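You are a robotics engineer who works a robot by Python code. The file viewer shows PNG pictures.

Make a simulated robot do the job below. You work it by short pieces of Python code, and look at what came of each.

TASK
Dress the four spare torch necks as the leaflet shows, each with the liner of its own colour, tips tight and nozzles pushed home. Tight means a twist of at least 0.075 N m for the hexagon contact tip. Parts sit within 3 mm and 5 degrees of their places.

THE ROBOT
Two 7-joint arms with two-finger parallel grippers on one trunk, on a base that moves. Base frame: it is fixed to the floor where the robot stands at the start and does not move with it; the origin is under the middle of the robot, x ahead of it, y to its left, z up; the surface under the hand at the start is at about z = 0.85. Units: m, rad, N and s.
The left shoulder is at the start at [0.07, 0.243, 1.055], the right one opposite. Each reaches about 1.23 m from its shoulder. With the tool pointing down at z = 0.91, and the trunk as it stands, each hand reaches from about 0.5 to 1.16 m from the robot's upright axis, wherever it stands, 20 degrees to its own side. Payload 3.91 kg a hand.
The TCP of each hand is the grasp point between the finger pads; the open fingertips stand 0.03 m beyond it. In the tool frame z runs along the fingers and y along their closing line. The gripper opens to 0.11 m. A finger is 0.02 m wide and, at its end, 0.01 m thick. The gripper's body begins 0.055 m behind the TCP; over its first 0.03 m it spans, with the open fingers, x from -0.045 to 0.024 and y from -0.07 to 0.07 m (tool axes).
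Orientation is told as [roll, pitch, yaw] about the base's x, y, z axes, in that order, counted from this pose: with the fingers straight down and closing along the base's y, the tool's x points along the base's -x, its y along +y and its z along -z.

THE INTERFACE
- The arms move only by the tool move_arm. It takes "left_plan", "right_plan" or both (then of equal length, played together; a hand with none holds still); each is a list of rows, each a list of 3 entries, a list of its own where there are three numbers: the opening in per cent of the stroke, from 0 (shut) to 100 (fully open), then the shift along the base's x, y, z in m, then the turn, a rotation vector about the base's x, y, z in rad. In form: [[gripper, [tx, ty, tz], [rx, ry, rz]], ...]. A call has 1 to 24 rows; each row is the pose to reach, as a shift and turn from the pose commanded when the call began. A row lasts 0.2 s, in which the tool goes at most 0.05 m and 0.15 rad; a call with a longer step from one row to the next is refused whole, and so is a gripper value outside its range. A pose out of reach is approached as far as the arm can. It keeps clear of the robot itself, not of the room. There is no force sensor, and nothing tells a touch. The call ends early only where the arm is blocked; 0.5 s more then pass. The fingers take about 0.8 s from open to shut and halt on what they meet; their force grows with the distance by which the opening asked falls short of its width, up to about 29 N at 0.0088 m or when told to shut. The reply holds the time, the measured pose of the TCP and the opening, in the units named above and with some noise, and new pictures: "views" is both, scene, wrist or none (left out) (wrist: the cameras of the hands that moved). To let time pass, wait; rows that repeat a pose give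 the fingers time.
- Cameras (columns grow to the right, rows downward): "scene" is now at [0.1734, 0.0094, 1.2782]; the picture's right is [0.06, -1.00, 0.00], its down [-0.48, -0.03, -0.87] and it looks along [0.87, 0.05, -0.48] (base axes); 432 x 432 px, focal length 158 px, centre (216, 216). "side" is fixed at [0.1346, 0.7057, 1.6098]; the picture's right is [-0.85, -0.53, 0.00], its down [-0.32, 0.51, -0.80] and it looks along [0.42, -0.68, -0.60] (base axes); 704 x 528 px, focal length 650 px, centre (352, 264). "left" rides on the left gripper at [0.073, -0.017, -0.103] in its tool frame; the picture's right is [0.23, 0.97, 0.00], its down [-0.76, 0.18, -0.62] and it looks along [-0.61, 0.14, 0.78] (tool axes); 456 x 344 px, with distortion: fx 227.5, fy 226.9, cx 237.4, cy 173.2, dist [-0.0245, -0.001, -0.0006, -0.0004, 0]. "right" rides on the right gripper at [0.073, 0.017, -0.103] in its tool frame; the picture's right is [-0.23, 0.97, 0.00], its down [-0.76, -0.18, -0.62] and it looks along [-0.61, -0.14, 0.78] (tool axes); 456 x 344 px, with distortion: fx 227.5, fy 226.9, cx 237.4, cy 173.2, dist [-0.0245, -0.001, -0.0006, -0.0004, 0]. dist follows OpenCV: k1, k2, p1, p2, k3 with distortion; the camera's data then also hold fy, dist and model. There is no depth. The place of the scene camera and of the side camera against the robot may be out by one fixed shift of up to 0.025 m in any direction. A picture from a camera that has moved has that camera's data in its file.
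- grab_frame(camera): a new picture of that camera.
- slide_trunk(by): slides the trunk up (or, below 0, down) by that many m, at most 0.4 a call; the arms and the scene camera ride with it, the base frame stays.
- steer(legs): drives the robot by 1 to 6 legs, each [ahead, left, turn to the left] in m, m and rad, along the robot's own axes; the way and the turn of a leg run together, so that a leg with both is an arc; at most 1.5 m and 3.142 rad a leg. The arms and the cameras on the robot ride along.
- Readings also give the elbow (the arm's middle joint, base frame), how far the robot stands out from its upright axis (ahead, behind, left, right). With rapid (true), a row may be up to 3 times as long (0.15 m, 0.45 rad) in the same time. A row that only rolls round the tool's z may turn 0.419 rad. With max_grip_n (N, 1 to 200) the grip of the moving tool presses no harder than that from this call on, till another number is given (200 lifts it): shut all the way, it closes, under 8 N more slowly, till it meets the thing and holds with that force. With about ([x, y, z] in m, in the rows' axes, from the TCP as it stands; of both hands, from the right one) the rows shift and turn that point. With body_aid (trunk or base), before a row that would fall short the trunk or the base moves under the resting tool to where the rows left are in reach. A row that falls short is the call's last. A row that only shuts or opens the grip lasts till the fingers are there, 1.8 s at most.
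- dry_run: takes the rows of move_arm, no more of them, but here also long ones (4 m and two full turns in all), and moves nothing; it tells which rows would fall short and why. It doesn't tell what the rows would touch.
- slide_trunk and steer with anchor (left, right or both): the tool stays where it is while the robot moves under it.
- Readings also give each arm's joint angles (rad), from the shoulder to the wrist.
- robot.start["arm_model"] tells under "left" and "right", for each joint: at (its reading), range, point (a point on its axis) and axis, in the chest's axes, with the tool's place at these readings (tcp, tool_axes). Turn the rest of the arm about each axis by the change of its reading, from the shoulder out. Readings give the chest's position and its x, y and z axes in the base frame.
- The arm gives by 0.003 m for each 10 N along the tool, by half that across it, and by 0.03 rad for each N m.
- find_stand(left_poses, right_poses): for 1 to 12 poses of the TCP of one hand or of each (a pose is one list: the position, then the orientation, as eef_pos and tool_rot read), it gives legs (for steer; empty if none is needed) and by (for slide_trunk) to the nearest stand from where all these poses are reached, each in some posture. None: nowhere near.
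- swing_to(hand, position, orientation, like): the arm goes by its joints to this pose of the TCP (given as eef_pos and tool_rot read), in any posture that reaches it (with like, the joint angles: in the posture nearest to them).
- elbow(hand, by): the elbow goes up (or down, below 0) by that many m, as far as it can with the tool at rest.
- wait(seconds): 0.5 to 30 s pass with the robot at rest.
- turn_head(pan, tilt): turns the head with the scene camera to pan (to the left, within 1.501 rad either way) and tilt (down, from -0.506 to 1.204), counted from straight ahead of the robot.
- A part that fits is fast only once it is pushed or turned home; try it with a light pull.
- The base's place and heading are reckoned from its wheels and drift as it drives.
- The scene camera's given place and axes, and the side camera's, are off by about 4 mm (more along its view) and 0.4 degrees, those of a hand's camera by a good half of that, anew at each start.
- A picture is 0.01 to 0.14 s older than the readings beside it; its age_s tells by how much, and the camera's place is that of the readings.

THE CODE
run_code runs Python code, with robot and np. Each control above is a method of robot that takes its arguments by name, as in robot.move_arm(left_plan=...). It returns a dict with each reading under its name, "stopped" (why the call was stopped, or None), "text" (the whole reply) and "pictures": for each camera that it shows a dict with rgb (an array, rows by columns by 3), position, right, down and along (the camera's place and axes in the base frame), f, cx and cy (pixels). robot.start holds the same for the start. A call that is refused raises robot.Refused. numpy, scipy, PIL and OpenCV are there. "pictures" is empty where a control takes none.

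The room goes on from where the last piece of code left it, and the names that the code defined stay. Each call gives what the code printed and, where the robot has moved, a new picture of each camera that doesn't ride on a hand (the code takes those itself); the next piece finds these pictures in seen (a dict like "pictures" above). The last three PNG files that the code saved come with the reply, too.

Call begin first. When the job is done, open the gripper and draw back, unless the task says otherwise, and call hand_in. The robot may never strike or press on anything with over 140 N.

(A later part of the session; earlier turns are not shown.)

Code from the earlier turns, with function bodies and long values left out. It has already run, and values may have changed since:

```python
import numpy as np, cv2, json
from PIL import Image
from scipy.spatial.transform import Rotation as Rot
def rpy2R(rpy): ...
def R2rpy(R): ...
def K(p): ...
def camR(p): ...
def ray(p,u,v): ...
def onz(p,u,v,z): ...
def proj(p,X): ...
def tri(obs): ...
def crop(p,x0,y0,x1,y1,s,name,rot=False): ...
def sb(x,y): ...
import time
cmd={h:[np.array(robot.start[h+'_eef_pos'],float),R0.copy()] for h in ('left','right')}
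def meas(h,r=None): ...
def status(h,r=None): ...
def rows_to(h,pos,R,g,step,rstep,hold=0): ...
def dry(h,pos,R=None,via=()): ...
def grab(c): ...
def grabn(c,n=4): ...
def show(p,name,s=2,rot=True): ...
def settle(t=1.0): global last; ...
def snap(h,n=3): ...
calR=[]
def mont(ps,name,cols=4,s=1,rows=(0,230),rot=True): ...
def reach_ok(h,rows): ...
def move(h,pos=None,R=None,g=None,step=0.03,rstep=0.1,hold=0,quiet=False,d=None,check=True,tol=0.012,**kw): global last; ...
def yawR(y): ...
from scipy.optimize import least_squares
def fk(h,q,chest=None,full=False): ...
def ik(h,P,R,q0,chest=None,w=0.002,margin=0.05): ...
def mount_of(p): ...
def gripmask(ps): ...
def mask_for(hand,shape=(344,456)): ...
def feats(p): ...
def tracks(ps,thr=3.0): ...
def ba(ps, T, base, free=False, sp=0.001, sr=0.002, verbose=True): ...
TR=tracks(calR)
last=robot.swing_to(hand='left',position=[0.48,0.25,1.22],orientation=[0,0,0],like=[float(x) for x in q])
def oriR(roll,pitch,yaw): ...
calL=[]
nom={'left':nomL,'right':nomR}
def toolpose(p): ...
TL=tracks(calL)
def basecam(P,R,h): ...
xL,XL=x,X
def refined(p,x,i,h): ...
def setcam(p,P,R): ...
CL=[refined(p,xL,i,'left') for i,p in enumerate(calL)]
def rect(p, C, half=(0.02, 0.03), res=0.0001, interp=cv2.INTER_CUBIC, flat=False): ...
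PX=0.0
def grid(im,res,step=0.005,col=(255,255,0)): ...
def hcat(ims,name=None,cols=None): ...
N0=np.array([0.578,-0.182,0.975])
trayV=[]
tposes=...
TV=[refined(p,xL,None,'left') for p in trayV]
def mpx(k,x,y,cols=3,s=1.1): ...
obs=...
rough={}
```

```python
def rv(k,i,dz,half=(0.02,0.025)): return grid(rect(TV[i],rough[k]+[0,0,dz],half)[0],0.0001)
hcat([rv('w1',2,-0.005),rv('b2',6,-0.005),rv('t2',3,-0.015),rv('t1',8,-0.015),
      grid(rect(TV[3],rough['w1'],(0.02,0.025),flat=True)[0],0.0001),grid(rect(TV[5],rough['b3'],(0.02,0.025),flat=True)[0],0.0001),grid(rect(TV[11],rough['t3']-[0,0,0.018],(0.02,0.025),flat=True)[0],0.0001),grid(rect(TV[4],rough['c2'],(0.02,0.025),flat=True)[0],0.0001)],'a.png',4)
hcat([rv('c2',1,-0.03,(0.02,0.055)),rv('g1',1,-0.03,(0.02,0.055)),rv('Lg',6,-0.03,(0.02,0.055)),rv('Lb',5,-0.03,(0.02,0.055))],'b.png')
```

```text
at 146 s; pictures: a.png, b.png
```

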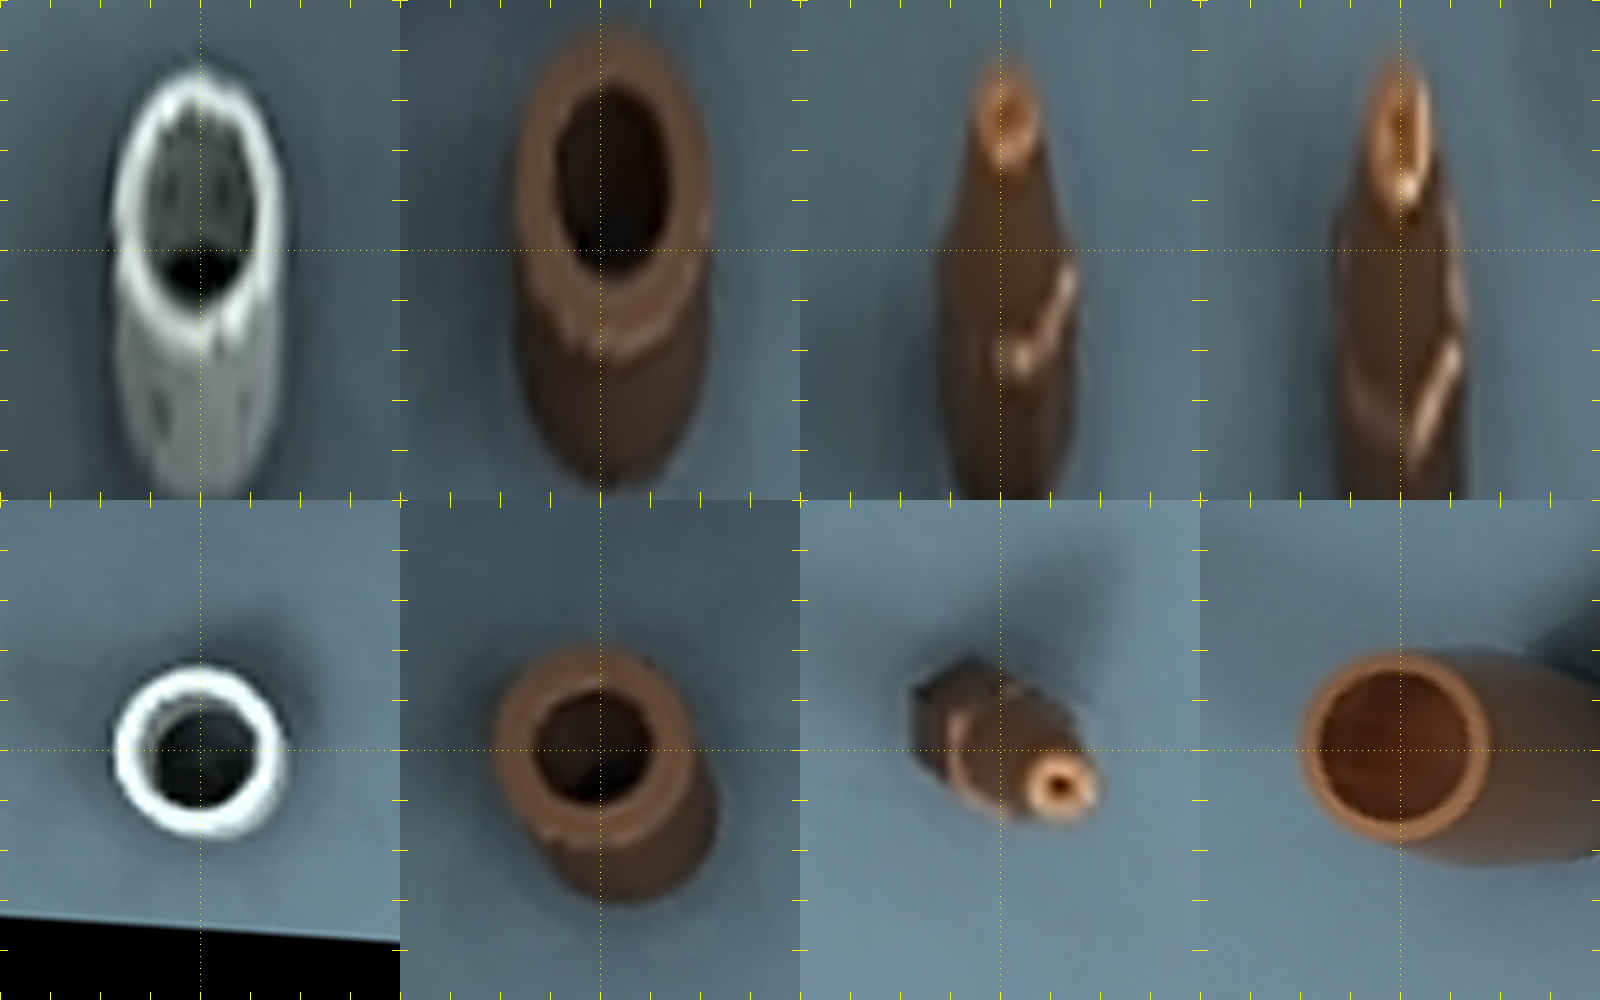

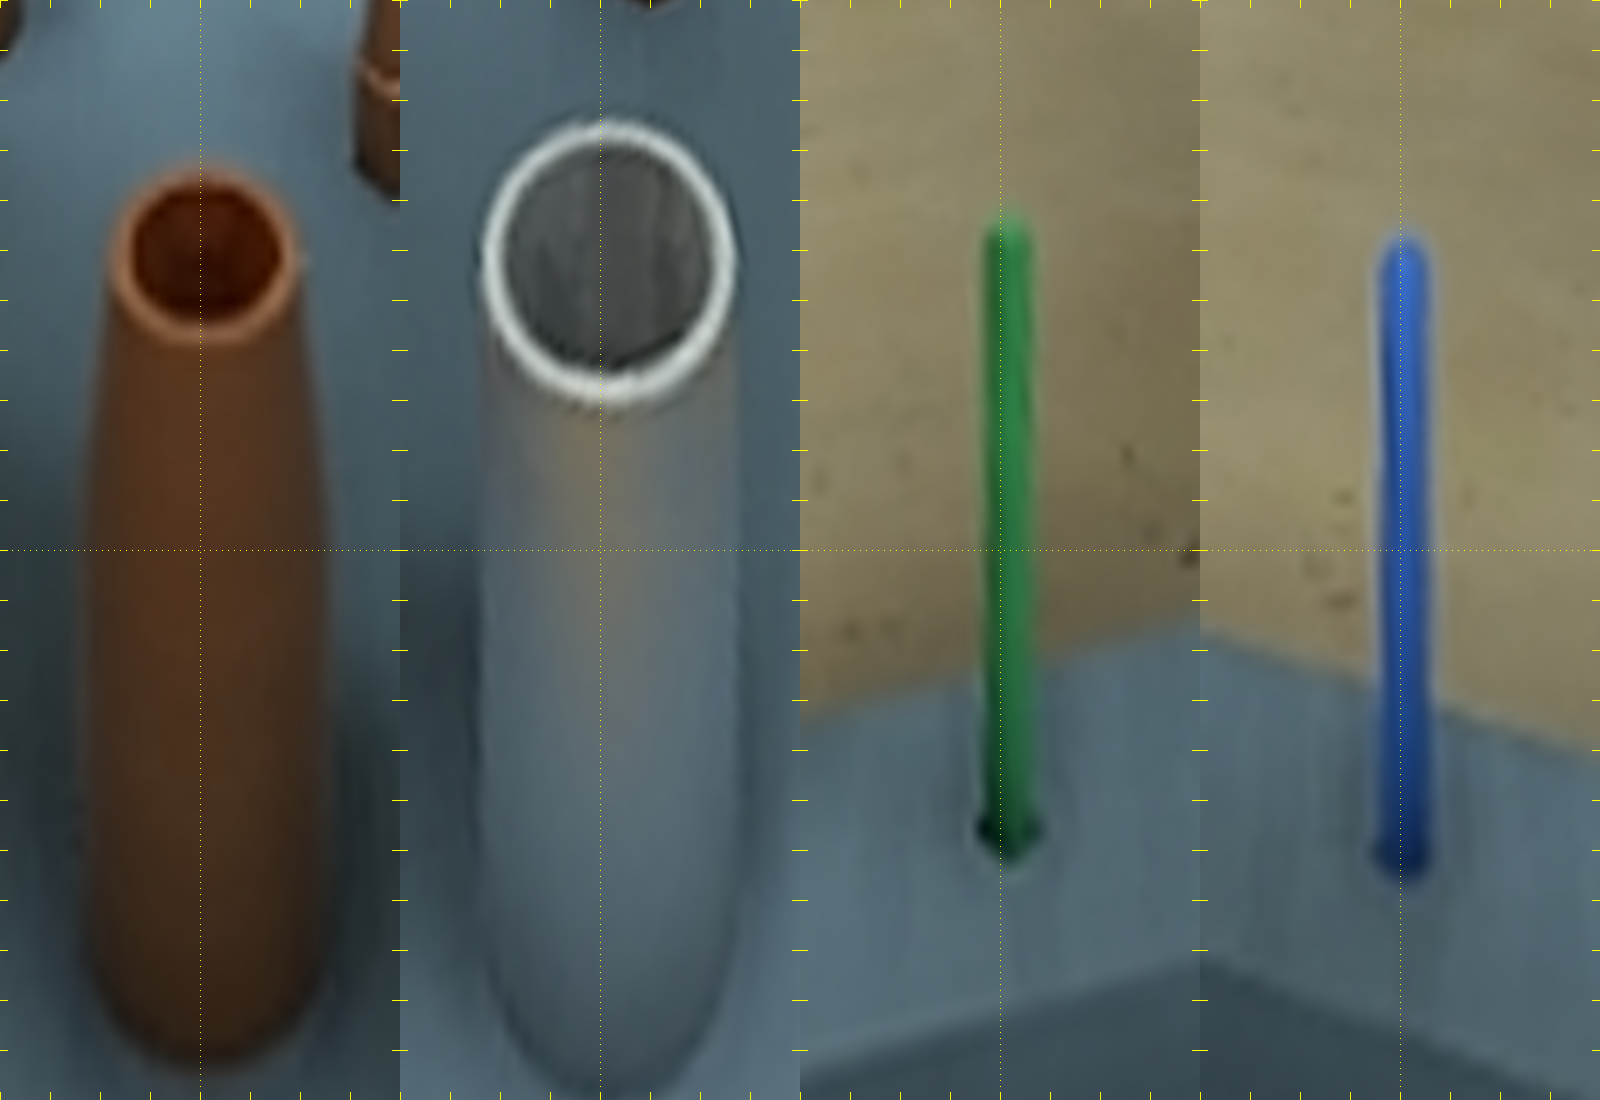

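```python
from scipy.ndimage import map_coordinates
DIM=dict(w_ro=8.5,w_ri=6,w_h=16,b_ro=10,b_ri=6,b_h=14,t_rt=3.5,t_h=32,t_rc=5.6,t_hh=15,c_ro=12.5,c_rt=9.5,c_ri=7.8,c_h=66,g_ro=12.6,g_ri=10.6,g_h=66,L_r=2.5,L_h=58,
         n_rc=12.2,n_rs=5.5,n_rt=4.0,n_h=37.5,n_ct=3,n_rb=9.5)
# primitives: ('c',r,z,part) circle; ('s',r0,z0,r1,z1) silhouette. r,z: numbers (mm) or dict of dims
def D(k,f=1.,c=0.): return {k:f,'1':c}
PRIM={'w':[('c',D('w_ro'),D('w_h'),'all'),('c',D('w_ri'),D('w_h'),'all'),('s',D('w_ro'),1,D('w_ro'),D('w_h',1,-1)),('c',D('w_ro'),0,'near')],
'b':[('c',D('b_ro'),D('b_h'),'far'),('c',D('b_ri'),D('b_h'),'all'),('s',D('b_ro'),1,D('b_ro'),D('b_h',1,-1)),('c',D('b_ro'),0,'near')],
't':[('c',D('t_rt'),D('t_h'),'all'),('s',D('t_rc',),D('t_h',1,-12),D('t_rt'),D('t_h'))],
'c':[('c',D('c_rt'),D('c_h'),'far'),('c',D('c_ri'),D('c_h'),'all'),('s',D('c_ro'),2,D('c_ro'),36),('c',D('c_ro'),0,'near')],
'g':[('c',D('g_ro'),D('g_h'),'all'),('c',D('g_ri'),D('g_h'),'all'),('s',D('g_ro'),2,D('g_ro'),60)],
'L':[('s',D('L_r'),4,D('L_r'),D('L_h',1,-3)),('c',D('L_r'),D('L_h'),'far')],
'n':[('c',D('n_rc'),0,'far2'),('c',D('n_rc'),D('n_ct',-1),'near'),('s',D('n_rs'),1,D('n_rs'),28),('c',D('n_rs'),0,'near'),('c',D('n_rt'),D('n_h'),'far'),('s',D('n_rb'),-40,D('n_rb'),-22)]}
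BOUND={'w':(8.5,0,16),'b':(10,0,14),'t':(6.5,0,30),'c':(12.5,0,66),'g':(12.6,0,66),'L':(2.5,0,58),'n':(8,-70,37)}
def lin(e,keys):
    v=np.zeros(len(keys)+1)
    if isinstance(e,dict):
        for k,f in e.items(): v[-1 if k=='1' else keys.index(k)]+=f
    else: v[-1]=e
    return v
def fproj(p,P,R,X):
    Xc=np.einsum('nji,nj->ni',R,X-P) if np.ndim(R)==3 else (X-P)@R
    x=Xc[:,0]/Xc[:,2];y=Xc[:,1]/Xc[:,2];r2=x*x+y*y;k1,k2,p1,p2=-0.0245,-0.001,-0.0006,-0.0004
    s=1+k1*r2+k2*r2*r2
    return np.c_[227.5*(x*s+2*p1*x*y+p2*(r2+2*x*x))+237.4,226.9*(y*s+p1*(r2+2*y*y)+2*p2*x*y)+173.2],Xc[:,2]
def samples(prims,C,P,keys,dv):
    v=P-C; dist=np.linalg.norm(v); a0=np.arctan2(v[1],v[0]); dh=np.hypot(v[0],v[1]); out=[]
    ppm=227/dist/1000
    for pr in prims:
        if pr[0]=='c':
            r,z=lin(pr[1],keys),lin(pr[2],keys); n=int(np.clip(2*np.pi*(r@dv)*ppm/1.5,10,60))
            th=np.arange(n)*2*np.pi/n; c=np.cos(th)
            th=th[{'all':c>-2,'near':c>0.25,'far':c<-0.1,'far2':(c<0)&(c>-0.75)}[pr[3]]]
            for t in th: out.append((a0+t,r,z,a0+t+0.01,r,z))
        else:
            r0,z0,r1,z1=[lin(e,keys) for e in pr[1:5]]
            L=abs((z1-z0)@dv); n=int(np.clip(L*ppm*dh/dist/1.5,0,40)); sl=((r1-r0)@dv)/((z1-z0)@dv)
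            for f in (np.arange(n)+.5)/max(n,1):
                r=r0+(r1-r0)*f; z=z0+(z1-z0)*f
                c=((r@dv)/1000+sl*(v[2]-(z@dv)/1000))/max(dh,1e-6)
                if abs(c)<0.9:
                    for sg in(-1,1): t=a0+sg*np.arccos(c); out.append((t,r,z,t,r+(r1-r0)*0.01,z+(z1-z0)*0.01))
    return out
def ptsof(C,T,th,r,z): return C+np.c_[r*np.cos(th)+z*T[...,0],r*np.sin(th)+z*T[...,1],z-r*(np.cos(th)*T[...,0]+np.sin(th)*T[...,1])]/1000
def edge_search(img,uv,nrm,rad):
    s=np.arange(-rad-0.75,rad+0.76,0.25); G=uv[:,None,:]+s[None,:,None]*nrm[:,None,:]; tg=np.c_[-nrm[:,1],nrm[:,0]]
    V=0
    for o in(-0.6,0,0.6):
        H=G+o*tg[:,None,:]; V=V+np.stack([map_coordinates(img[c],[H[...,1],H[...,0]],order=3,prefilter=False,mode='nearest') for c in range(3)],-1)/3
    g=np.linalg.norm(V[:,4:]-V[:,:-4],axis=-1); ss=s[2:-2]
    gi=g[:,1:-1]; pk=(gi>=g[:,:-2])&(gi>g[:,2:])
    sc=np.where(pk,np.sqrt(gi)*np.exp(-0.5*(ss[1:-1]/(0.7*rad))**2),0); k=sc.argmax(1)+1; i=np.arange(len(k))
    a,b,c=g[i,k-1],g[i,k],g[i,k+1]; off=ss[k]+0.25*np.clip(0.5*(a-c)/(a-2*b+c-1e-9),-1,1)
    return off,np.where(sc.max(1)>0,b,0)
from scipy.ndimage import spline_filter
def prep(p):
    if 'spl' not in p: p['spl']=[spline_filter(p['rgb'][...,c].astype(float)) for c in range(3)]
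    return p['spl']
def occluded(X,P,others):
    o=np.zeros(len(X),bool)
    for C,(r,z0,z1) in others:
        d=P-X; dh=d[:,:2]; L2=(dh**2).sum(1)+1e-12
        t=np.clip(((C[:2]-X[:,:2])*dh).sum(1)/L2,0,1); Q=X+t[:,None]*d; rr=(r+2)/1000
        m=np.hypot(Q[:,0]-C[0],Q[:,1]-C[1]); hw=np.sqrt(np.clip(rr**2-m**2,0,None))/np.sqrt(L2)
        za=X[:,2]+np.clip(t-hw,0,1)*d[:,2]; zb=X[:,2]+np.clip(t+hw,0,1)*d[:,2]
        o|=(m<rr)&(np.minimum(za,zb)<C[2]+z1/1000+0.002)&(np.maximum(za,zb)>C[2]+z0/1000)
    return o
def collect(views,cams,objs,dims,rad,maxd=0.36,blockers=()):
    keys=list(dims); dv=np.r_[[dims[k] for k in keys],1]; names=list(objs); rows=[]
    for vi,(p,(P,R)) in enumerate(zip(views,cams)):
        msk=p.get('mask',None)
        if msk is None: msk=mask_for(p['hand'])
        for oi,nm in enumerate(names):
            o=objs[nm]; C=o['C']
            if np.linalg.norm(C-P)>maxd or (C-P)@R[:,2]<0.03 or nm in p.get('skip',()): continue
            S=samples(o.get('prims') or PRIM[o['t']],C,P,keys,dv)
            if not S: continue
            th,r,z,th2,r2,z2=[np.array(a) for a in zip(*S)]
            X=ptsof(C,o['T'],th,r@dv,z@dv); uv,dep=fproj(p,P,R,X); uv2,_=fproj(p,P,R,ptsof(C,o['T'],th2,r2@dv,z2@dv))
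            tg=uv2-uv; tg/=np.linalg.norm(tg,axis=1,keepdims=True)+1e-12; nrm=np.c_[-tg[:,1],tg[:,0]]
            ok=(uv[:,0]>4)&(uv[:,0]<451)&(uv[:,1]>4)&(uv[:,1]<339)&(dep>0.03)
            ok[ok]=msk[uv[ok,1].astype(int),uv[ok,0].astype(int)]>0
            ok&=~occluded(X,P,[(q['C'],q.get('bound') or BOUND[q['t']]) for k,q in objs.items() if k!=nm and not q.get('ghost')]+list(blockers))
            if ok.sum()<4: continue
            off,g=edge_search(prep(p),uv[ok],nrm[ok],rad); k=g>6
            idx=np.where(ok)[0][k]
            rows.append((np.full(len(idx),vi),np.full(len(idx),oi),th[idx],r[idx],z[idx],uv[idx]+off[k,None]*nrm[idx],nrm[idx],np.clip(g[k]/30,0,1)))
    return [np.concatenate(a) for a in zip(*rows)] if rows else None
def efit(views,base,objs,dims,mount=None,fit_mount=False,fit_dims=False,sp=0.00035,sr=0.001,rads=(3,2.5,2,1.5,1.5),extra=None,sig=0.8,verbose=True,maxd=0.36,blockers=(),e0=None):
    keys=list(dims); names=list(objs); nv,no,nd=len(views),len(names),len(keys)
    BP=np.array([b[0] for b in base]);BR=np.array([b[1] for b in base])
    x0=np.concatenate([np.zeros(6) if mount is None else mount,np.zeros(6*nv)]+[np.r_[objs[k]['C'],objs[k]['T']] for k in names]+[np.array([dims[k] for k in keys],float)/1000])
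    sd=np.concatenate([np.r_[[0.003]*3,[0.005]*3]*(1 if fit_mount else 0)]+[np.r_[[p.get('sp',sp)]*3,[p.get('sr',sr)]*3] for p in views]+[np.array(objs[k].get('sd',[0.01,0.01,0.01,0,0]),float) for k in names]+[np.full(nd,0.002 if fit_dims else 0)])
    fr=np.where(sd>0)[0]; x=x0.copy(); xp=x0.copy()
    if fit_mount: xp[:6]=0
    if e0 is not None: x[6:6+6*nv]=np.ravel(e0)
    def unpack(x):
        e=x[6:6+6*nv].reshape(nv,6); P=BP+BR@x[:3]+e[:,:3]; R=Rot.from_rotvec(e[:,3:]).as_matrix()@BR@Rot.from_rotvec(x[3:6]).as_matrix()
        O=x[6+6*nv:6+6*nv+5*no].reshape(no,5); return P,R,O,np.r_[x[6+6*nv+5*no:]*1000,1]
    for rad in rads:
        P,R,O,dv=unpack(x)
        ob={k:dict(objs[k],C=O[i,:3].copy(),T=O[i,3:].copy()) for i,k in enumerate(names)}; dm=dict(zip(keys,dv))
        vi,oi,th,r,z,uv,nrm,w0=collect(views,list(zip(P,R)),ob,dm,rad,maxd,blockers)
        def res(x):
            P,R,O,dv=unpack(x)
            return ((fproj(None,P[vi],R[vi],ptsof(O[oi,:3],O[oi,3:],th,r@dv,z@dv))[0]-uv)*nrm).sum(1)
        def full(x):
            a=res(x)
            if extra is None: return a
            P,R,_,_=unpack(x); return np.r_[a,extra(P,R)]
        r0=full(x); J=np.zeros((len(r0),len(fr)))
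        for j,k in enumerate(fr):
            y=x.copy(); y[k]+=1e-6; J[:,j]=(full(y)-r0)/1e-6
        ww=np.r_[w0,np.full(len(r0)-len(w0),3.0)]; dx=np.zeros(len(fr))
        for it in range(8):
            e=r0+J@dx; c=max(0.35,rad/3.5); w=ww/(1+(e/c)**2)**2/sig**2
            H=J.T@(J*w[:,None])+np.diag(1/sd[fr]**2); dx=np.linalg.solve(H,-J.T@(w*r0)-(x[fr]-xp[fr])/sd[fr]**2)
        x[fr]+=dx
    P,R,O,dv=unpack(x); s=np.zeros(len(x)); s[fr]=np.sqrt(np.diag(np.linalg.inv(H))); e=res(x)
    ob={k:dict(objs[k],C=O[i,:3].copy(),T=O[i,3:].copy(),err=s[6+6*nv+5*i:][:5],n=int((oi==i).sum()),med=float(np.median(np.abs(e[oi==i]))) if (oi==i).any() else 9) for i,k in enumerate(names)}
    if verbose: print('edges',len(e),'median',np.median(np.abs(e)).round(3),'mount',(x[:6]*1000).round(2),(s[:6]*1000).round(2))
    return dict(mount=x[:6],objs=ob,dims=dict(zip(keys,dv)),cams=list(zip(P,R)),E=x[6:6+6*nv].reshape(nv,6),pts=(vi,uv,e))
H0={'w':16,'b':14,'t':33,'c':66,'g':66}
objs={}
for k,X in rough.items():
    if k[0]!='L': objs[k]=dict(t=k[0],C=X-[0,0,H0[k[0]]/1000],T=np.zeros(2))
for k,y in (('Lr',0.3126),('Lg',0.2428),('Lb',0.1727),('Ly',0.102)): objs[k]=dict(t='L',C=np.array([0.738,y,0.888]),T=np.zeros(2),sd=[0.003,0.003,0.0005,0.02,0.02])
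# neck first guess from the tops
print(tri([(CL[2],340-163/8-.5,130-222/8-.5),(CL[15],*proj(CL[15],[0.58,-0.117,0.9915])[0])]))
for k,y in (('nB',-0.1163),('nR',-0.1805),('nY',-0.2450),('nG',-0.3093)): objs[k]=dict(t='n',C=np.array([0.5798,y,0.954]),T=np.zeros(2))
views=calL+trayV; base=[basecam(*toolpose(p),'left') for p in views]
def sift_extra(T):
    ci=np.array([i for _,o in T for i,_ in o]); ti=np.array([k for k,(_,o) in enumerate(T) for _ in o]); xy=np.array([x for _,o in T for _,x in o])
    def f(P,R):
        d=np.einsum('nij,nj->ni',R[ci],np.c_[xy,np.ones(len(xy))]); d/=np.linalg.norm(d,axis=1,keepdims=True)
        M=(np.eye(3)-d[:,:,None]*d[:,None,:])
        A=np.zeros((len(T),3,3));b=np.zeros((len(T),3)); np.add.at(A,ti,M); np.add.at(b,ti,np.einsum('nij,nj->ni',M,P[ci]))
        X=np.linalg.solve(A+1e-12*np.eye(3),b[...,None])[...,0]
        Xc=np.einsum('nji,nj->ni',R[ci],X[ti]-P[ci]); return ((Xc[:,:2]/Xc[:,2:]-xy)*227).ravel()
    return f
t0=time.time()
F=efit(views,base,objs,DIM,mount=xL[:6],fit_mount=True,fit_dims=True,extra=sift_extra(TL),rads=(3,3,2.5,2,1.5,1.5))
print(time.time()-t0)
print({k:round(float(v),2) for k,v in F['dims'].items()})
for k,o in F['objs'].items(): print(k,o['C'],o['T'],(o['err']*1000).round(2),o['n'],round(o['med'],2))
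print((F['E']*1000).round(1))
```

```text
(array([ 0.5799, -0.1172,  0.9905]), [0.0006, 0.0006])
edges 9403 median 0.114 mount [ 1.48  0.29  0.63 -1.99 -0.47 -4.13] [0.18 0.4  0.45 0.62 0.68 0.73]
22.910677671432495
{'w_ro': 8.15, 'w_ri': 5.84, 'w_h': 14.06, 'b_ro': 9.88, 'b_ri': 5.86, 'b_h': 13.08, 't_rt': 3.21, 't_h': 31.97, 't_rc': 5.57, 't_hh': 15.0, 'c_ro': 12.67, 'c_rt': 9.41, 'c_ri': 7.49, 'c_h': 64.22, 'g_ro': 12.57, 'g_ri': 10.62, 'g_h': 65.99, 'L_r': 2.29, 'L_h': 58.1, 'n_rc': 12.17, 'n_rs': 5.49, 'n_rt': 3.71, 'n_h': 35.5, 'n_ct': 3.91, 'n_rb': 9.3}
w1 [0.5106 0.3256 0.8584] [0. 0.] [0.22 0.21 0.65 0.   0.  ] 439 0.1
w2 [0.5002 0.2594 0.8583] [0. 0.] [0.19 0.19 0.64 0.   0.  ] 386 0.11
w3 [0.5886 0.2748 0.8582] [0. 0.] [0.19 0.18 0.64 0.   0.  ] 390 0.11
w4 [0.6463 0.1081 0.8584] [0. 0.] [0.22 0.21 0.66 0.   0.  ] 373 0.11
b1 [0.5648 0.3193 0.8582] [0. 0.] [0.22 0.21 0.68 0.   0.  ] 270 0.11
b2 [0.6865 0.2366 0.8581] [0. 0.] [0.24 0.19 0.65 0.   0.  ] 416 0.11
b3 [0.6721 0.1701 0.8581] [0. 0.] [0.22 0.19 0.65 0.   0.  ] 394 0.09
b4 [0.6851 0.1203 0.8582] [0. 0.] [0.27 0.22 0.68 0.   0.  ] 260 0.1
t1 [0.6124 0.3123 0.8562] [0. 0.] [0.25 0.24 1.95 0.   0.  ] 81 0.16
t2 [0.6125 0.2422 0.8562] [0. 0.] [0.21 0.2  1.94 0.   0.  ] 158 0.15
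t3 [0.6126 0.1721 0.8563] [0. 0.] [0.23 0.21 1.95 0.   0.  ] 122 0.15
t4 [0.6129 0.102  0.8562] [0. 0.] [0.3  0.28 1.99 0.   0.  ] 70 0.16
c1 [0.5496 0.2623 0.8576] [0. 0.] [0.18 0.17 0.64 0.   0.  ] 530 0.08
c2 [0.5256 0.172  0.8576] [0. 0.] [0.16 0.18 0.64 0.   0.  ] 618 0.09
g1 [0.5112 0.1121 0.8558] [0. 0.] [0.18 0.22 2.01 0.   0.  ] 330 0.09
g2 [0.6841 0.2967 0.8557] [0. 0.] [0.23 0.2  2.01 0.   0.  ] 500 0.11
Lr [0.7377 0.3128 0.8881] [0.0011 0.0011] [ 0.58  0.31  0.42 11.91  5.63] 117 0.08
Lg [0.7381 0.2426 0.8879] [-0.0031  0.0004] [0.41 0.29 0.39 8.93 6.07] 152 0.11
Lb [0.7382 0.1724 0.888 ] [-0.0042  0.0023] [0.4  0.29 0.39 8.32 5.8 ] 197 0.13
Ly [0.7382 0.1021 0.8881] [ 0.0041 -0.0001] [ 0.55  0.39  0.46 16.59  9.03] 59 0.22
nB [ 0.579  -0.117   0.9547] [0. 0.] [0.16 0.15 0.58 0.   0.  ] 844 0.14
nR [ 0.5791 -0.1811  0.9546] [0. 0.] [0.14 0.14 0.59 0.   0.  ] 1037 0.14
nY [ 0.5792 -0.2451  0.9547] [0. 0.] [0.15 0.15 0.6  0.   0.  ] 853 0.13
nG [ 0.5793 -0.3091  0.9547] [0. 0.] [0.17 0.19 0.6  0.   0.  ] 807 0.12
[[-0.1 -0.   0.1 -0.2  0.3 -0.5]
 [ 0.2 -0.   0.3 -0.1 -0.8  0.1]
 [ 0.2 -0.   0.2 -0.4 -0.3  0.6]
 [-0.4  0.2 -0.3  0.4  0.8 -0.5]
 [ 0.4  0.3  0.   0.4 -0.6 -0. ]
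 [ 0.4 -0.4  0.  -0.5 -0.7 -0.2]
 [ 0.  -0.1  0.2  0.3 -0.1  0.3]
 [-0.3  0.2 -0.3  0.4  0.6 -0.3]
 [-0.1  0.4 -0.3  0.4  0.5  0.2]
 [-0.1 -0.1 -0.1  0.   0.1 -0.2]
 [ 0.4 -0.1 -0.2  0.  -0.5  0.9]
 [-0.  -0.1  0.2 -0.3 -0.  -0.5]
 [ 0.1 -0.  -0.1 -0.2 -0.3 -0.3]
 [-0.4 -0.   0.1 -0.7  0.4 -0.1]
 [ 0.  -0.  -0.3 -0.1  0.2 -0.2]
 [-0.5 -0.1  0.3 -0.2  0.1  0.2]
 [ 0.3 -0.2  0.1 -0.5 -0.7 -0.1]
 [ 0.1  0.1  0.1  0.2 -0.2 -0.2]
 [-0.   0.2  0.4  0.2 -0.5  0.1]
 [-0.1  0.3 -0.1  0.3  0.1  0.6]
 [-0.1 -0.3 -0.6 -1.   0.5 -0.6]
 [-0.  -0.1  0.2 -0.1 -0.1  0.5]
 [-0.1  0.5  0.   0.2  0.3  0.7]
 [ 0.  -0.3  0.2 -0.1 -0.1  0.2]
 [ 0.1 -0.  -0.  -0.1 -0.   0.4]
 [-0.   0.2 -0.   0.4 -0.   0. ]
 [ 0.3 -0.  -0.   0.2 -0.6 -0.3]
 [-0.4 -0.4 -0.2 -0.3  0.8 -0.2]]
at 146 s; pictures: none, as the robot has not moved
```

```python
DIM=F['dims']; MAP={k:dict(t=o['t'],C=o['C'].copy(),T=np.zeros(2)) for k,o in F['objs'].items()}
MOUNT={'left':F['mount'].copy()}
# right mount from the earlier views (before the base moved)
ob={k:dict(MAP[k],sd=[0.005]*3+[0,0]) for k in ('nB','nR','nY','nG')}
FR=efit(calR,[basecam(*toolpose(p),'right') for p in calR],ob,DIM,fit_mount=True,extra=sift_extra(TR),rads=(5,4,3,2.5,2,1.5,1.5))
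for k,o in FR['objs'].items(): print(k,o['C'],o['n'],round(o['med'],2))
MOUNT['right']=FR['mount'].copy()
def mountTR(h):
    t,Q=nom[h]; m=MOUNT[h]; return t+Q@m[:3],Q@Rot.from_rotvec(m[3:]).as_matrix()
def obs_pose(T,az=0.2,dist=0.22,down=0.2,alpha=0.52):
    t,Q=mountTR('right'); s=np.array([-np.sin(alpha),-0.11,np.cos(alpha)]); s/=np.linalg.norm(s)
    want=np.array([np.cos(az)*np.cos(down),np.sin(az)*np.cos(down),-np.sin(down)])
    x=least_squares(lambda x:oriR(0,x[0],x[1])@s-want,[-0.7,az]).x; R=oriR(0,*x)
    return np.array(T)-want*dist-R@t,R
for k in ('nB','nG'):
    P,R=obs_pose(MAP[k]['C']+[0,0,0.04]); print(P,R2rpy(R),'tips',P+R@[0,0.06,0.03],P+R@[0,-0.06,0.03],'cam',P+R@mountTR('right')[0])
    q,e=ik('right',P,R,np.array(last['right_joint angles']),margin=0.1); print(q,e,fk('right',q,None,True)[2][3])
P,R=obs_pose(MAP['nB']['C']+[0,0,0.04])
dry('right',P,R,via=[(P+[-0.04,-0.1,0.12],R),(P+[-0.04,0,0.0],R)])
```

```text
edges 2304 median 0.186 mount [ 0.63 -0.98 -0.93 -1.01  0.31 -0.84] [0.37 0.49 0.57 0.99 1.35 1.6 ]
nB [ 0.5794 -0.1167  0.9551] 568 0.19
nR [ 0.5796 -0.1809  0.9551] 662 0.21
nY [ 0.5798 -0.2451  0.9552] 639 0.19
nG [ 0.5802 -0.3093  0.9549] 435 0.16
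[ 0.4934 -0.1378  1.0267] [ 0.     -0.8496  0.3118] tips [ 0.4964 -0.0738  1.0069] [ 0.5332 -0.188   1.0069] cam [ 0.3677 -0.1598  1.0384]
[ 1.5105  0.7248 -1.5018  2.4089 -2.4129  1.4575 -1.7477] 3.609661125387466e-05 [ 0.3752 -0.6812  1.1242]
[ 0.4937 -0.33    1.0268] [ 0.     -0.8496  0.3118] tips [ 0.4967 -0.266   1.007 ] [ 0.5336 -0.3802  1.007 ] cam [ 0.368  -0.352   1.0384]
[ 1.6282  1.1797 -1.6126  2.4133 -2.2425  1.092  -2.0532] 0.02712304623979086 [ 0.1863 -0.836   1.1593]
right hand would fall short: row 2 (row 2: joint 4 at its end (1 is at the shoulder); short by 0.116 m and 0.0 rad; another posture of the arm reaches the last pose; with body_aid the robot looks for a place from which the rows are in reach)
at 146 s; pictures: scene, side
```

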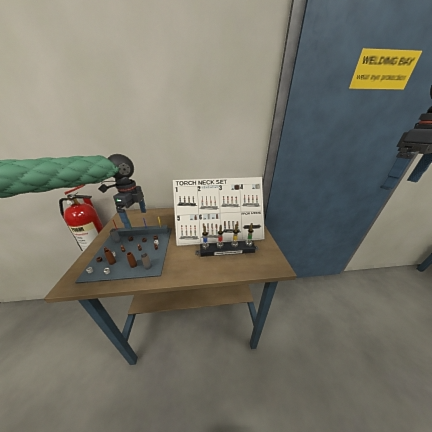

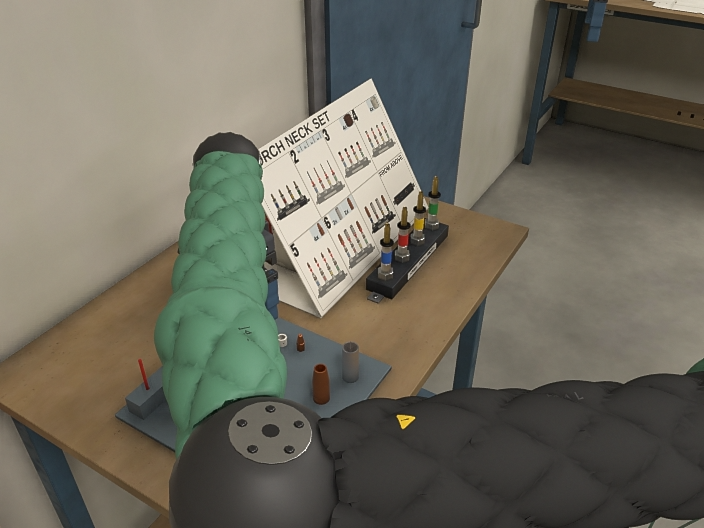

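```python
move('left',[0.66,0.17,1.12],yawR(-1.3))
last=robot.steer(legs=[[-0.11,0.0,0.0]]); settle(1.5); print(last['text'])
for h in cmd: cmd[h]=list(meas(h))
cmd['left'][1]=yawR(R2rpy(cmd['left'][1])[2])
P,R=obs_pose(MAP['nB']['C']+[0,0,0.04]); P2,_=obs_pose(MAP['nG']['C']+[0,0,0.04])
dry('right',P2,R,via=[(np.array([0.45,-0.45,1.15]),R),(P+[-0.01,-0.1,0.08],R),(P,R)])
```

```text
left t 147.2 pos [0.6604 0.1694 1.121 ] err [ 0.4 -0.6  1. ] rpy [-0.003  0.003 -1.302] rerr [ 2.  4. -2.] w 0.11 q [1.963, 0.864, -1.784, 1.747, 1.829, -1.613, -0.44] stop None
time: 150.5
left_eef_pos: [0.5475, 0.1718, 1.1201]
left_tool_rot: [-0.002, 0.003, -1.305]
left_gripper_width: 0.11
left_joint angles: [1.963, 0.864, -1.784, 1.747, 1.829, -1.613, -0.44]
left_elbow: [0.1861, 0.5293, 1.2856]
right_eef_pos: [0.3096, -0.6532, 1.2317]
right_tool_rot: [0.002, 0.007, 0.298]
right_gripper_width: 0.11
right_joint angles: [2.136, 1.45, -1.6, 1.998, -1.269, 2.023, -2.826]
right_elbow: [-0.0839, -0.8785, 1.1994]
trunk travel left (down, up): [-0.592, 0.348]
robot x, y, heading: [-0.2391, -0.1014, -0.003]
stands out: [0.855, 0.27, 0.719, 0.859]
chest position: [-0.2292, -0.1047, 1.1464]
chest axes: [[1.0, -0.0017, -0.0077], [0.0017, 1.0, 0.0016], [0.0077, -0.0017, 1.0]]
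head pan, tilt: [-0.099, 0.55]
every row is in reach
at 150 s; pictures: scene, side
```

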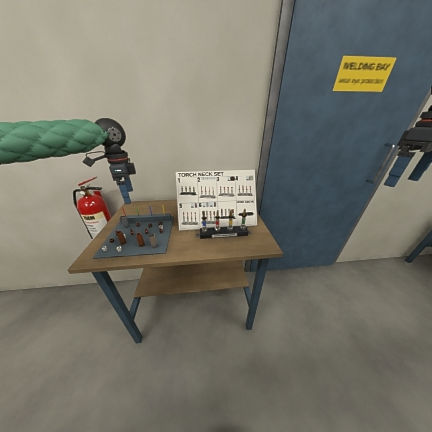

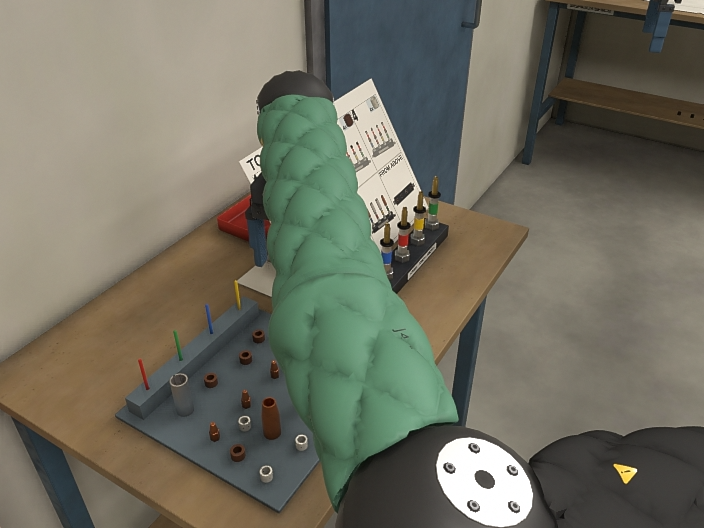

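```python
obsV=[]
move('right',[0.42,-0.45,1.15],R)
for PP in (P2+[-0.02,0,0.06],P2+[-0.01,0,0.0],(P+P2)/2+[0,0,0.03],P):
    move('right',PP,R,quiet=True); settle(1.2); status('right'); obsV.append(snap('right'))
fing=[]
move('left',[0.60,0.20,1.05],yawR(-1.3),quiet=True); settle(1.0); locV=[snap('left')]
for g in (40,20,0):
    move('left',g=g,hold=4); settle(0.5); fing.append(snap('left'))
mont(obsV,'a.png',2,1.6); mont(fing+locV,'b.png',2,1.6)
```

```text
right t 152.7 pos [ 0.4187 -0.4479  1.1505] err [-1.3  2.1  0.5] rpy [-0.004 -0.847  0.316] rerr [-3.  2.  1.] w 0.11 q [1.979, 1.384, -1.679, 2.32, -1.859, 1.059, -2.405] stop None
right t 156.1 pos [ 0.4751 -0.3278  1.087 ] err [1.4 2.2 0.2] rpy [-0.004 -0.847  0.318] rerr [-3.  2.  3.] w 0.11 q [1.862, 1.11, -1.726, 2.278, -2.117, 1.045, -2.101] stop None
right t 158.4 pos [ 0.4845 -0.3284  1.0262] err [ 0.8  1.6 -0.6] rpy [-0.005 -0.848  0.318] rerr [-4.  0.  2.] w 0.11 q [1.756, 1.103, -1.759, 2.267, -2.26, 0.991, -2.053] stop None
right t 161.3 pos [ 0.4937 -0.2351  1.0567] err [ 0.2 -1.2 -0. ] rpy [-0.005 -0.848  0.318] rerr [-4.  0.  2.] w 0.11 q [1.805, 0.913, -1.726, 2.239, -2.231, 1.105, -1.927] stop None
right t 163.9 pos [ 0.4917 -0.1394  1.0253] err [-1.7 -1.6 -1.4] rpy [-0.007 -0.848  0.318] rerr [-5.  0.  1.] w 0.11 q [1.754, 0.719, -1.726, 2.201, -2.32, 1.187, -1.775] stop None
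left t 168.6 pos [0.6009 0.2002 1.05  ] err [0.9 0.2 0. ] rpy [-0.006  0.    -1.296] rerr [-2.  6.  4.] w 0.0442 q [1.878, 0.843, -1.799, 1.634, 1.77, -1.557, -0.529] stop None
left t 170.9 pos [0.6011 0.2003 1.0501] err [1.1 0.3 0.1] rpy [-0.006  0.001 -1.297] rerr [-1.  6.  3.] w 0.0223 q [1.878, 0.843, -1.799, 1.632, 1.772, -1.559, -0.531] stop None
left t 172.8 pos [0.6006 0.2005 1.0508] err [0.6 0.5 0.8] rpy [-0.005  0.006 -1.295] rerr [4. 6. 5.] w 0.0 q [1.88, 0.841, -1.801, 1.635, 1.766, -1.562, -0.527] stop None
at 173 s; pictures: scene, side, a.png, b.png
```

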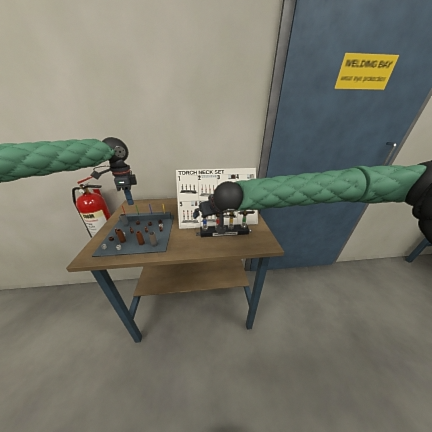

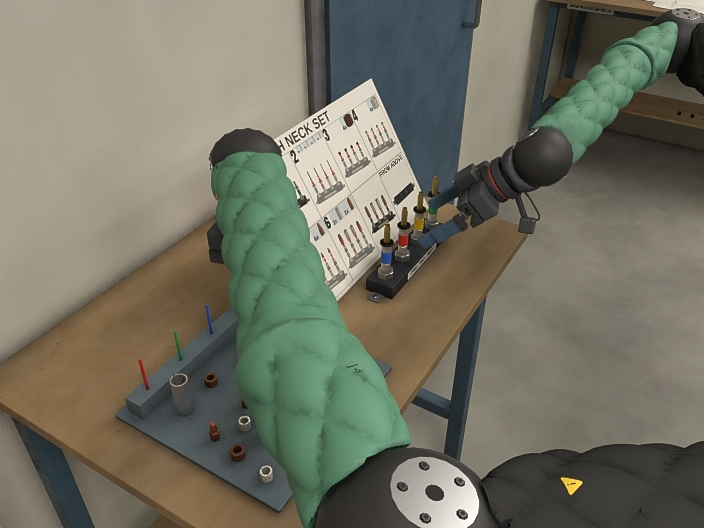

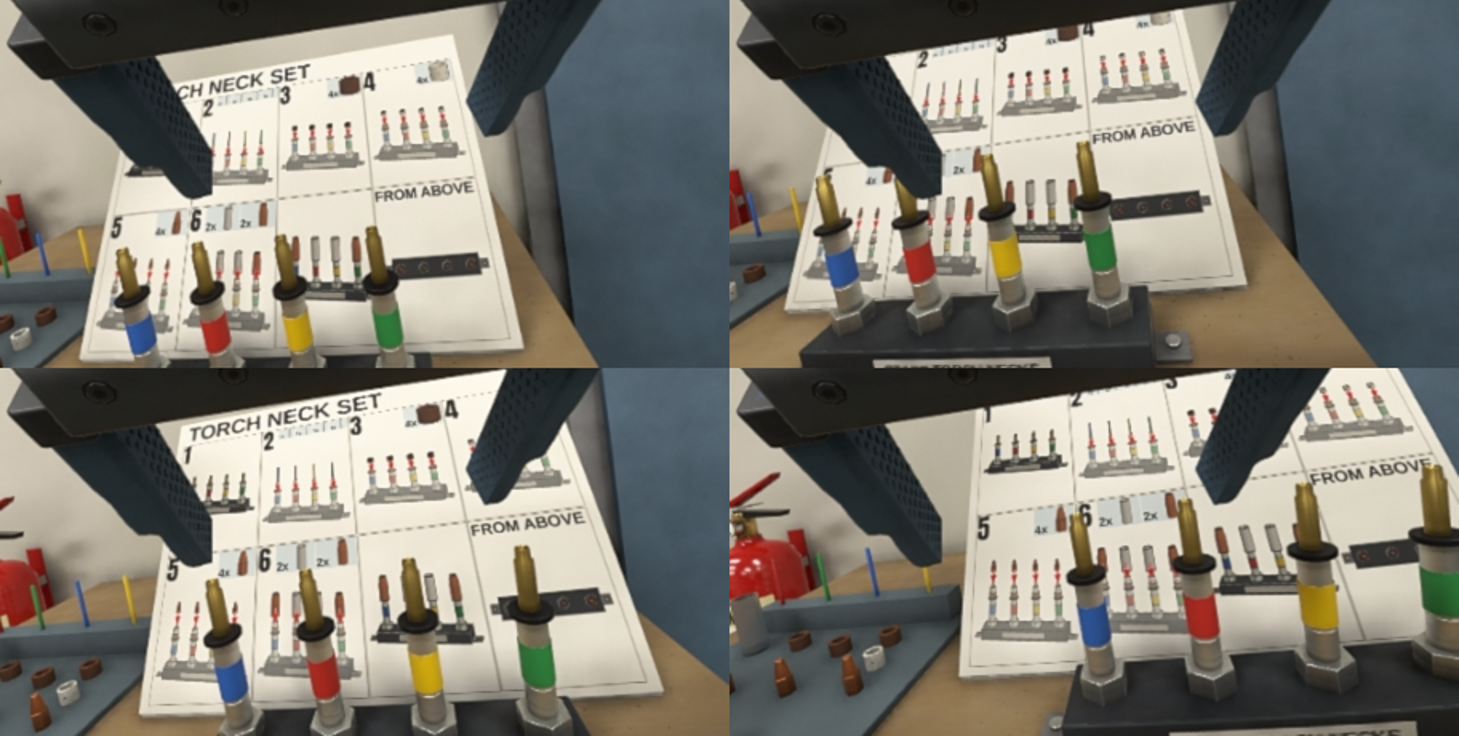

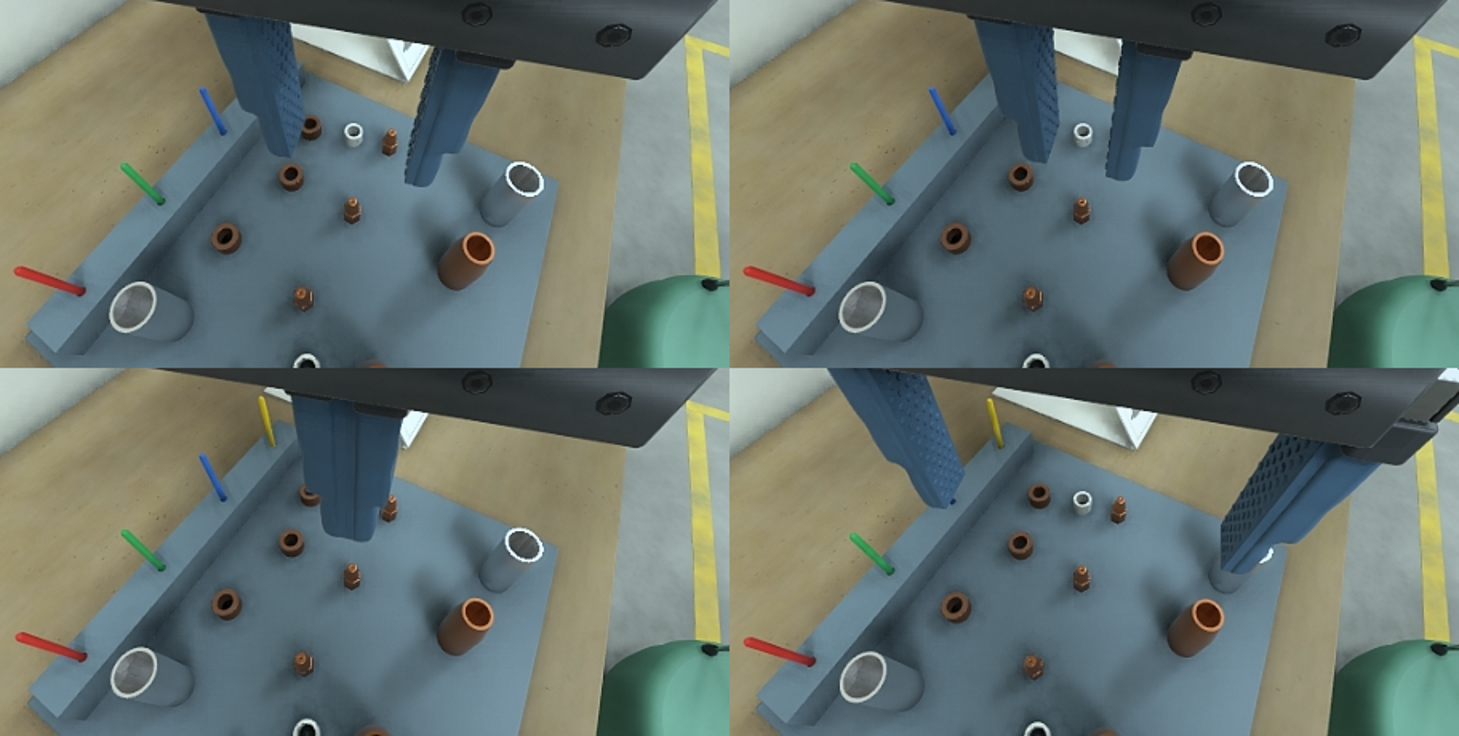

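```python
def tool_uv(h,X):
    t,Q=mountTR(h); return fproj(None,t,Q,np.atleast_2d(np.array(X,float)))[0]
def finger_mask(h,w,grow=1):
    m=np.full((344,456),255,np.uint8)
    poly=(np.array([[0,688],[0,590],[100,465],[140,455],[800,355],[912,365],[912,688]]) if h=='right' else np.array([[0,688],[0,380],[105,352],[810,455],[912,590],[912,688]]))/2
    cv2.fillPoly(m,[poly.astype(np.int32)],0)
    for s in(-1,1):
        for (z0,z1,th,xw) in((0.0,0.0305,0.012,0.0105),(-0.06,0.008,0.021,0.0115),(-0.06,-0.04,0.028,0.016)):
            B=[[x,s*y,z] for x in(-xw,xw) for y in(w/2-0.0003,w/2+th) for z in(z0,z1)]
            cv2.fillConvexPoly(m,cv2.convexHull((tool_uv(h,B)*8).astype(np.int32)),0,shift=3)
    if grow: m=cv2.erode(m,np.ones((2*grow+1,2*grow+1),np.uint8))
    return m
def snap(h,n=3):
    p=grabn(h,n); p['tp'],p['tR']=meas(h); p['w']=last[h+'_gripper_width']; p['hand']=h; p['q']=last[h+'_joint angles']
    p['cp'],p['cR']=cmd[h][0].copy(),cmd[h][1].copy(); p['mask']=finger_mask(h,p['w']); return p
for p in fing+locV+obsV: p['mask']=finger_mask(p['hand'],p['w'])
def fixed(names=None): return {k:dict(o,sd=[0]*5) for k,o in MAP.items() if names is None or k in names}
def cam0(p):
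    P,R=toolpose(p); t,Q=mountTR(p['hand']); return P+R@t,R@Q
def locate(p,objs=None,sp=0.0008,sr=0.001,rads=(3,2,1.5),verbose=True,blockers=(),maxd=0.32):
    f=efit([p],[cam0(p)],objs or fixed(),DIM,sp=sp,sr=sr,rads=rads,verbose=False,blockers=blockers,maxd=maxd)
    P,R=f['cams'][0]; t,Q=mountTR(p['hand']); TR_=R@Q.T; TP=P-TR_@t
    p['cam']=(P,R); p['loc']=(TP,TR_); p['fit']=f
    if verbose: print(p['hand'],'loc',TP.round(4),'rpy',R2rpy(TR_).round(4),'vs read',((TP-toolpose(p)[0])*1000).round(2),(f['E'][0,3:]*1000).round(1),'n',len(f['pts'][0]),'med',np.median(np.abs(f['pts'][2])).round(2))
    return TP,TR_
for p in locV+fing+obsV: locate(p,sp=0.002,sr=0.002,rads=(5,3,2,1.5))
ims=[]
for p in fing:
    im=np.array(Image.fromarray(p['rgb'][80:210,180:320]).resize((560,520),Image.BICUBIC))
    for s in(-1,1):
        B=np.array([[0.01,0,-0.03],[0.01,0,0.03],[-0.01,0,0.03],[-0.01,0,-0.03]])+[0,s*p['w']/2,0]
        uv=(tool_uv('left',B)-[180,80]+0.5)*4-0.5; cv2.polylines(im,[(uv*16).astype(np.int32)],False,(255,255,0),1,cv2.LINE_AA,4)
    ims.append(im[::-1,::-1])
hcat(ims,'a.png')
```

```text
left loc [0.5999 0.1993 1.0512] rpy [-0.0032  0.0018 -1.3044] vs read [-0.02  0.2   0.1 ] [0.  0.2 0.5] n 156 med 0.08
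left loc [0.6002 0.1996 1.051 ] rpy [-0.0059  0.0004 -1.2969] vs read [-1.1  -0.2   0.65] [-0.1  0.1 -0.5] n 203 med 0.1
left loc [0.6003 0.1996 1.051 ] rpy [-0.0067  0.0003 -1.2968] vs read [-1.16 -0.36  0.68] [-0.4  0.2  0.1] n 204 med 0.08
left loc [0.5995 0.1997 1.0512] rpy [-0.005   0.0074 -1.2963] vs read [-0.98 -0.41  0.48] [ 0.   0.1 -1.2] n 135 med 0.11
right loc [ 0.4744 -0.3278  1.0862] rpy [-0.0034 -0.8458  0.3172] vs read [-0.04 -0.04 -0.4 ] [ 0.1  0.3 -0.4] n 235 med 0.24
right loc [ 0.4844 -0.3284  1.025 ] rpy [-0.0031 -0.8483  0.3168] vs read [-0.17  0.26 -0.55] [ 0.3  0.2 -0.2] n 261 med 0.25
right loc [ 0.4929 -0.2349  1.0571] rpy [-0.0045 -0.8477  0.3181] vs read [0.2  0.07 0.11] [ 0.  0. -0.] n 359 med 0.23
right loc [ 0.4922 -0.1388  1.0251] rpy [-0.0056 -0.8473  0.3188] vs read [ 0.1   0.7  -0.86] [ 0.1 -0.   1. ] n 372 med 0.28
at 173 s; pictures: a.png
```

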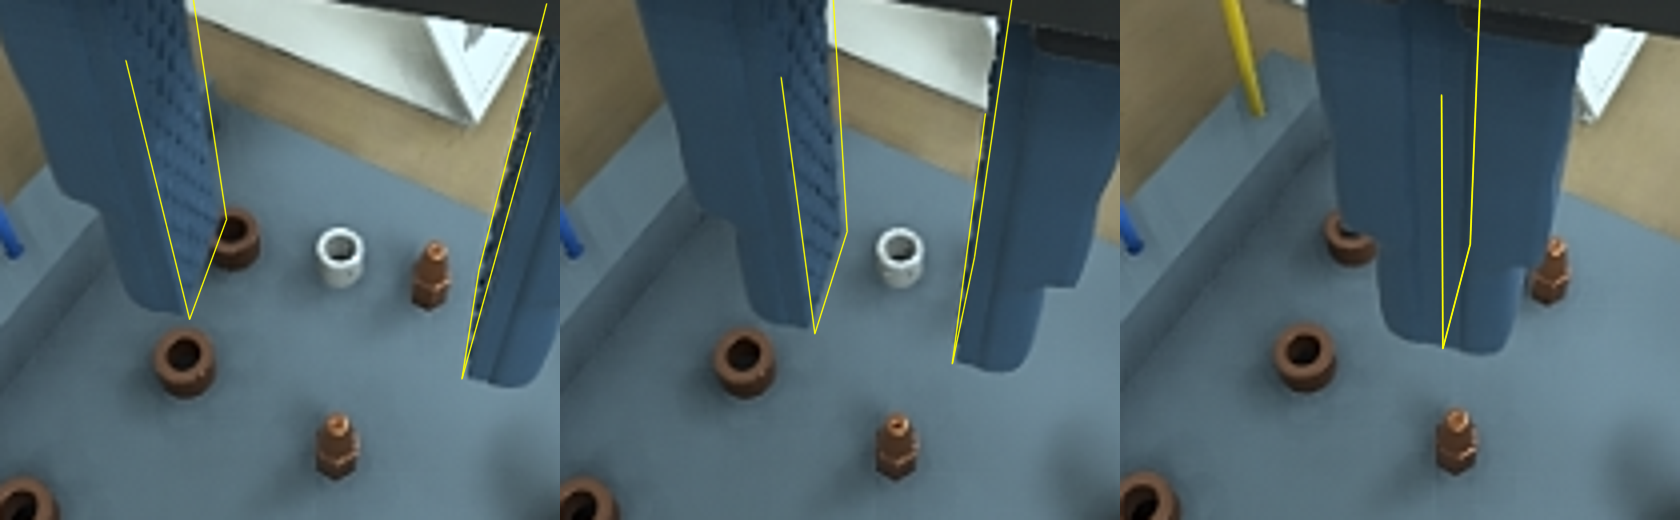

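```python
# leaflet plane from the feature points, edge from pictures
Xs=XL[(XL[:,0]>0.62)&(XL[:,2]>0.865)]
keep=np.ones(len(Xs),bool)
for it in range(5):
    c=Xs[keep].mean(0); nrm_=np.linalg.svd(Xs[keep]-c)[2][2]; d_=(Xs-c)@nrm_; keep=np.abs(d_)<max(0.001,2*np.median(np.abs(d_)))
print('leaflet plane',c,nrm_,keep.sum())
def onplane(p,u,v):
    o,d=ray(p,u,v); return o+d*((c-o)@nrm_)/(d@nrm_)
q=setcam(obsV[2],*obsV[2]['cam'])
for nm,(x,y) in dict(bl=(139,715),tl=(181,426),br=(663,692)).items(): print(nm,onplane(q,455.5-x/1.6,229.5-(y-368)/1.6))
q=setcam(obsV[0],*obsV[0]['cam']); print('tr',onplane(q,455.5-453/1.6,229.5-35/1.6))
YW=-1.3
def pct(w): return float(np.clip(w/0.11*100,0,100))
def servo(P,R,tol=0.0003,n=5,h='left',off=np.zeros(3),objs=None,ztol=0.0005,gain=0.9,verbose=True,blockers=()):
    # bring the tool point `off` (tool frame) to P, by the camera's place against the map
    for i in range(n+1):
        settle(0.6); p=snap(h,2); TP,TR_=locate(p,objs,verbose=False,blockers=blockers)
        e=np.array(P)-(TP+TR_@off); er=Rot.from_matrix(R@TR_.T).as_rotvec()
        if verbose: print('  servo e',(e*1000).round(2),'rot',(er*1000).round(1),'loc-read',((TP-toolpose(p)[0])*1000).round(1),'n',len(p['fit']['pts'][0]),np.median(np.abs(p['fit']['pts'][2])).round(2))
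        if np.linalg.norm(e)>0.007: raise RuntimeError('servo error large')
        if (np.linalg.norm(e[:2])<tol and abs(e[2])<ztol and np.linalg.norm(er)<0.008) or i==n: return p,e
        dR=Rot.from_rotvec(er*0.7).as_matrix() if np.linalg.norm(er)>0.004 else np.eye(3)
        move(h,d=e*gain-(dR-np.eye(3))@(TR_@off),R=dR@cmd[h][1],quiet=True,hold=1)
C=MAP['Lb']['C']
move('left',[C[0],C[1],1.05],yawR(YW),g=pct(0.02))
move('left',[C[0],C[1],0.99],step=0.015)
p,e=servo([C[0],C[1],0.99],yawR(YW)); show(p,'a.png',2)
```

```text
leaflet plane [ 0.682  -0.1614  0.943 ] [-0.8674  0.0002  0.4977] 81
bl [0.6309 0.0161 0.8539]
tl [0.7812 0.0176 1.1158]
br [ 0.6316 -0.4038  0.8552]
tr [ 0.7803 -0.4045  1.1144]
left t 174.8 pos [0.739  0.1708 1.0499] err [ 0.8 -1.6 -0.1] rpy [-0.003  0.003 -1.297] rerr [2. 4. 3.] w 0.02 q [1.826, 0.599, -1.803, 1.201, 1.791, -1.562, -0.717] stop None
left t 176.2 pos [0.7374 0.1688 0.9903] err [-0.8 -3.6  0.3] rpy [ 0.     0.001 -1.298] rerr [1. 0. 2.] w 0.02 q [1.763, 0.606, -1.812, 1.225, 1.756, -1.496, -0.702] stop None
  servo e [ 1.07  3.15 -0.11] rot [-1.9 -2.2 -2.6] loc-read [ 0.1  0.2 -0.1] n 254 0.15
  servo e [-0.46 -0.23 -0.6 ] rot [-2.  -1.5 -2.2] loc-read [-0.1  0.2  0.4] n 256 0.16
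  servo e [ 1.57 -1.65  0.93] rot [-1.  -1.5 -3. ] loc-read [-0.1  0.5 -0.1] n 260 0.14
  servo e [-0.49 -0.32 -0.18] rot [-2.1 -3.  -2.7] loc-read [-0.2  0.1  0.8] n 257 0.14
  servo e [-0.41 -0.29 -0.32] rot [-2.4 -2.1 -2.6] loc-read [-0.3  0.1  0.9] n 256 0.15
  servo e [-0.56  0.16  0.4 ] rot [-1.8 -1.8 -2.1] loc-read [-0.2 -0.6  0.4] n 261 0.14
at 183 s; pictures: scene, side, a.png
```

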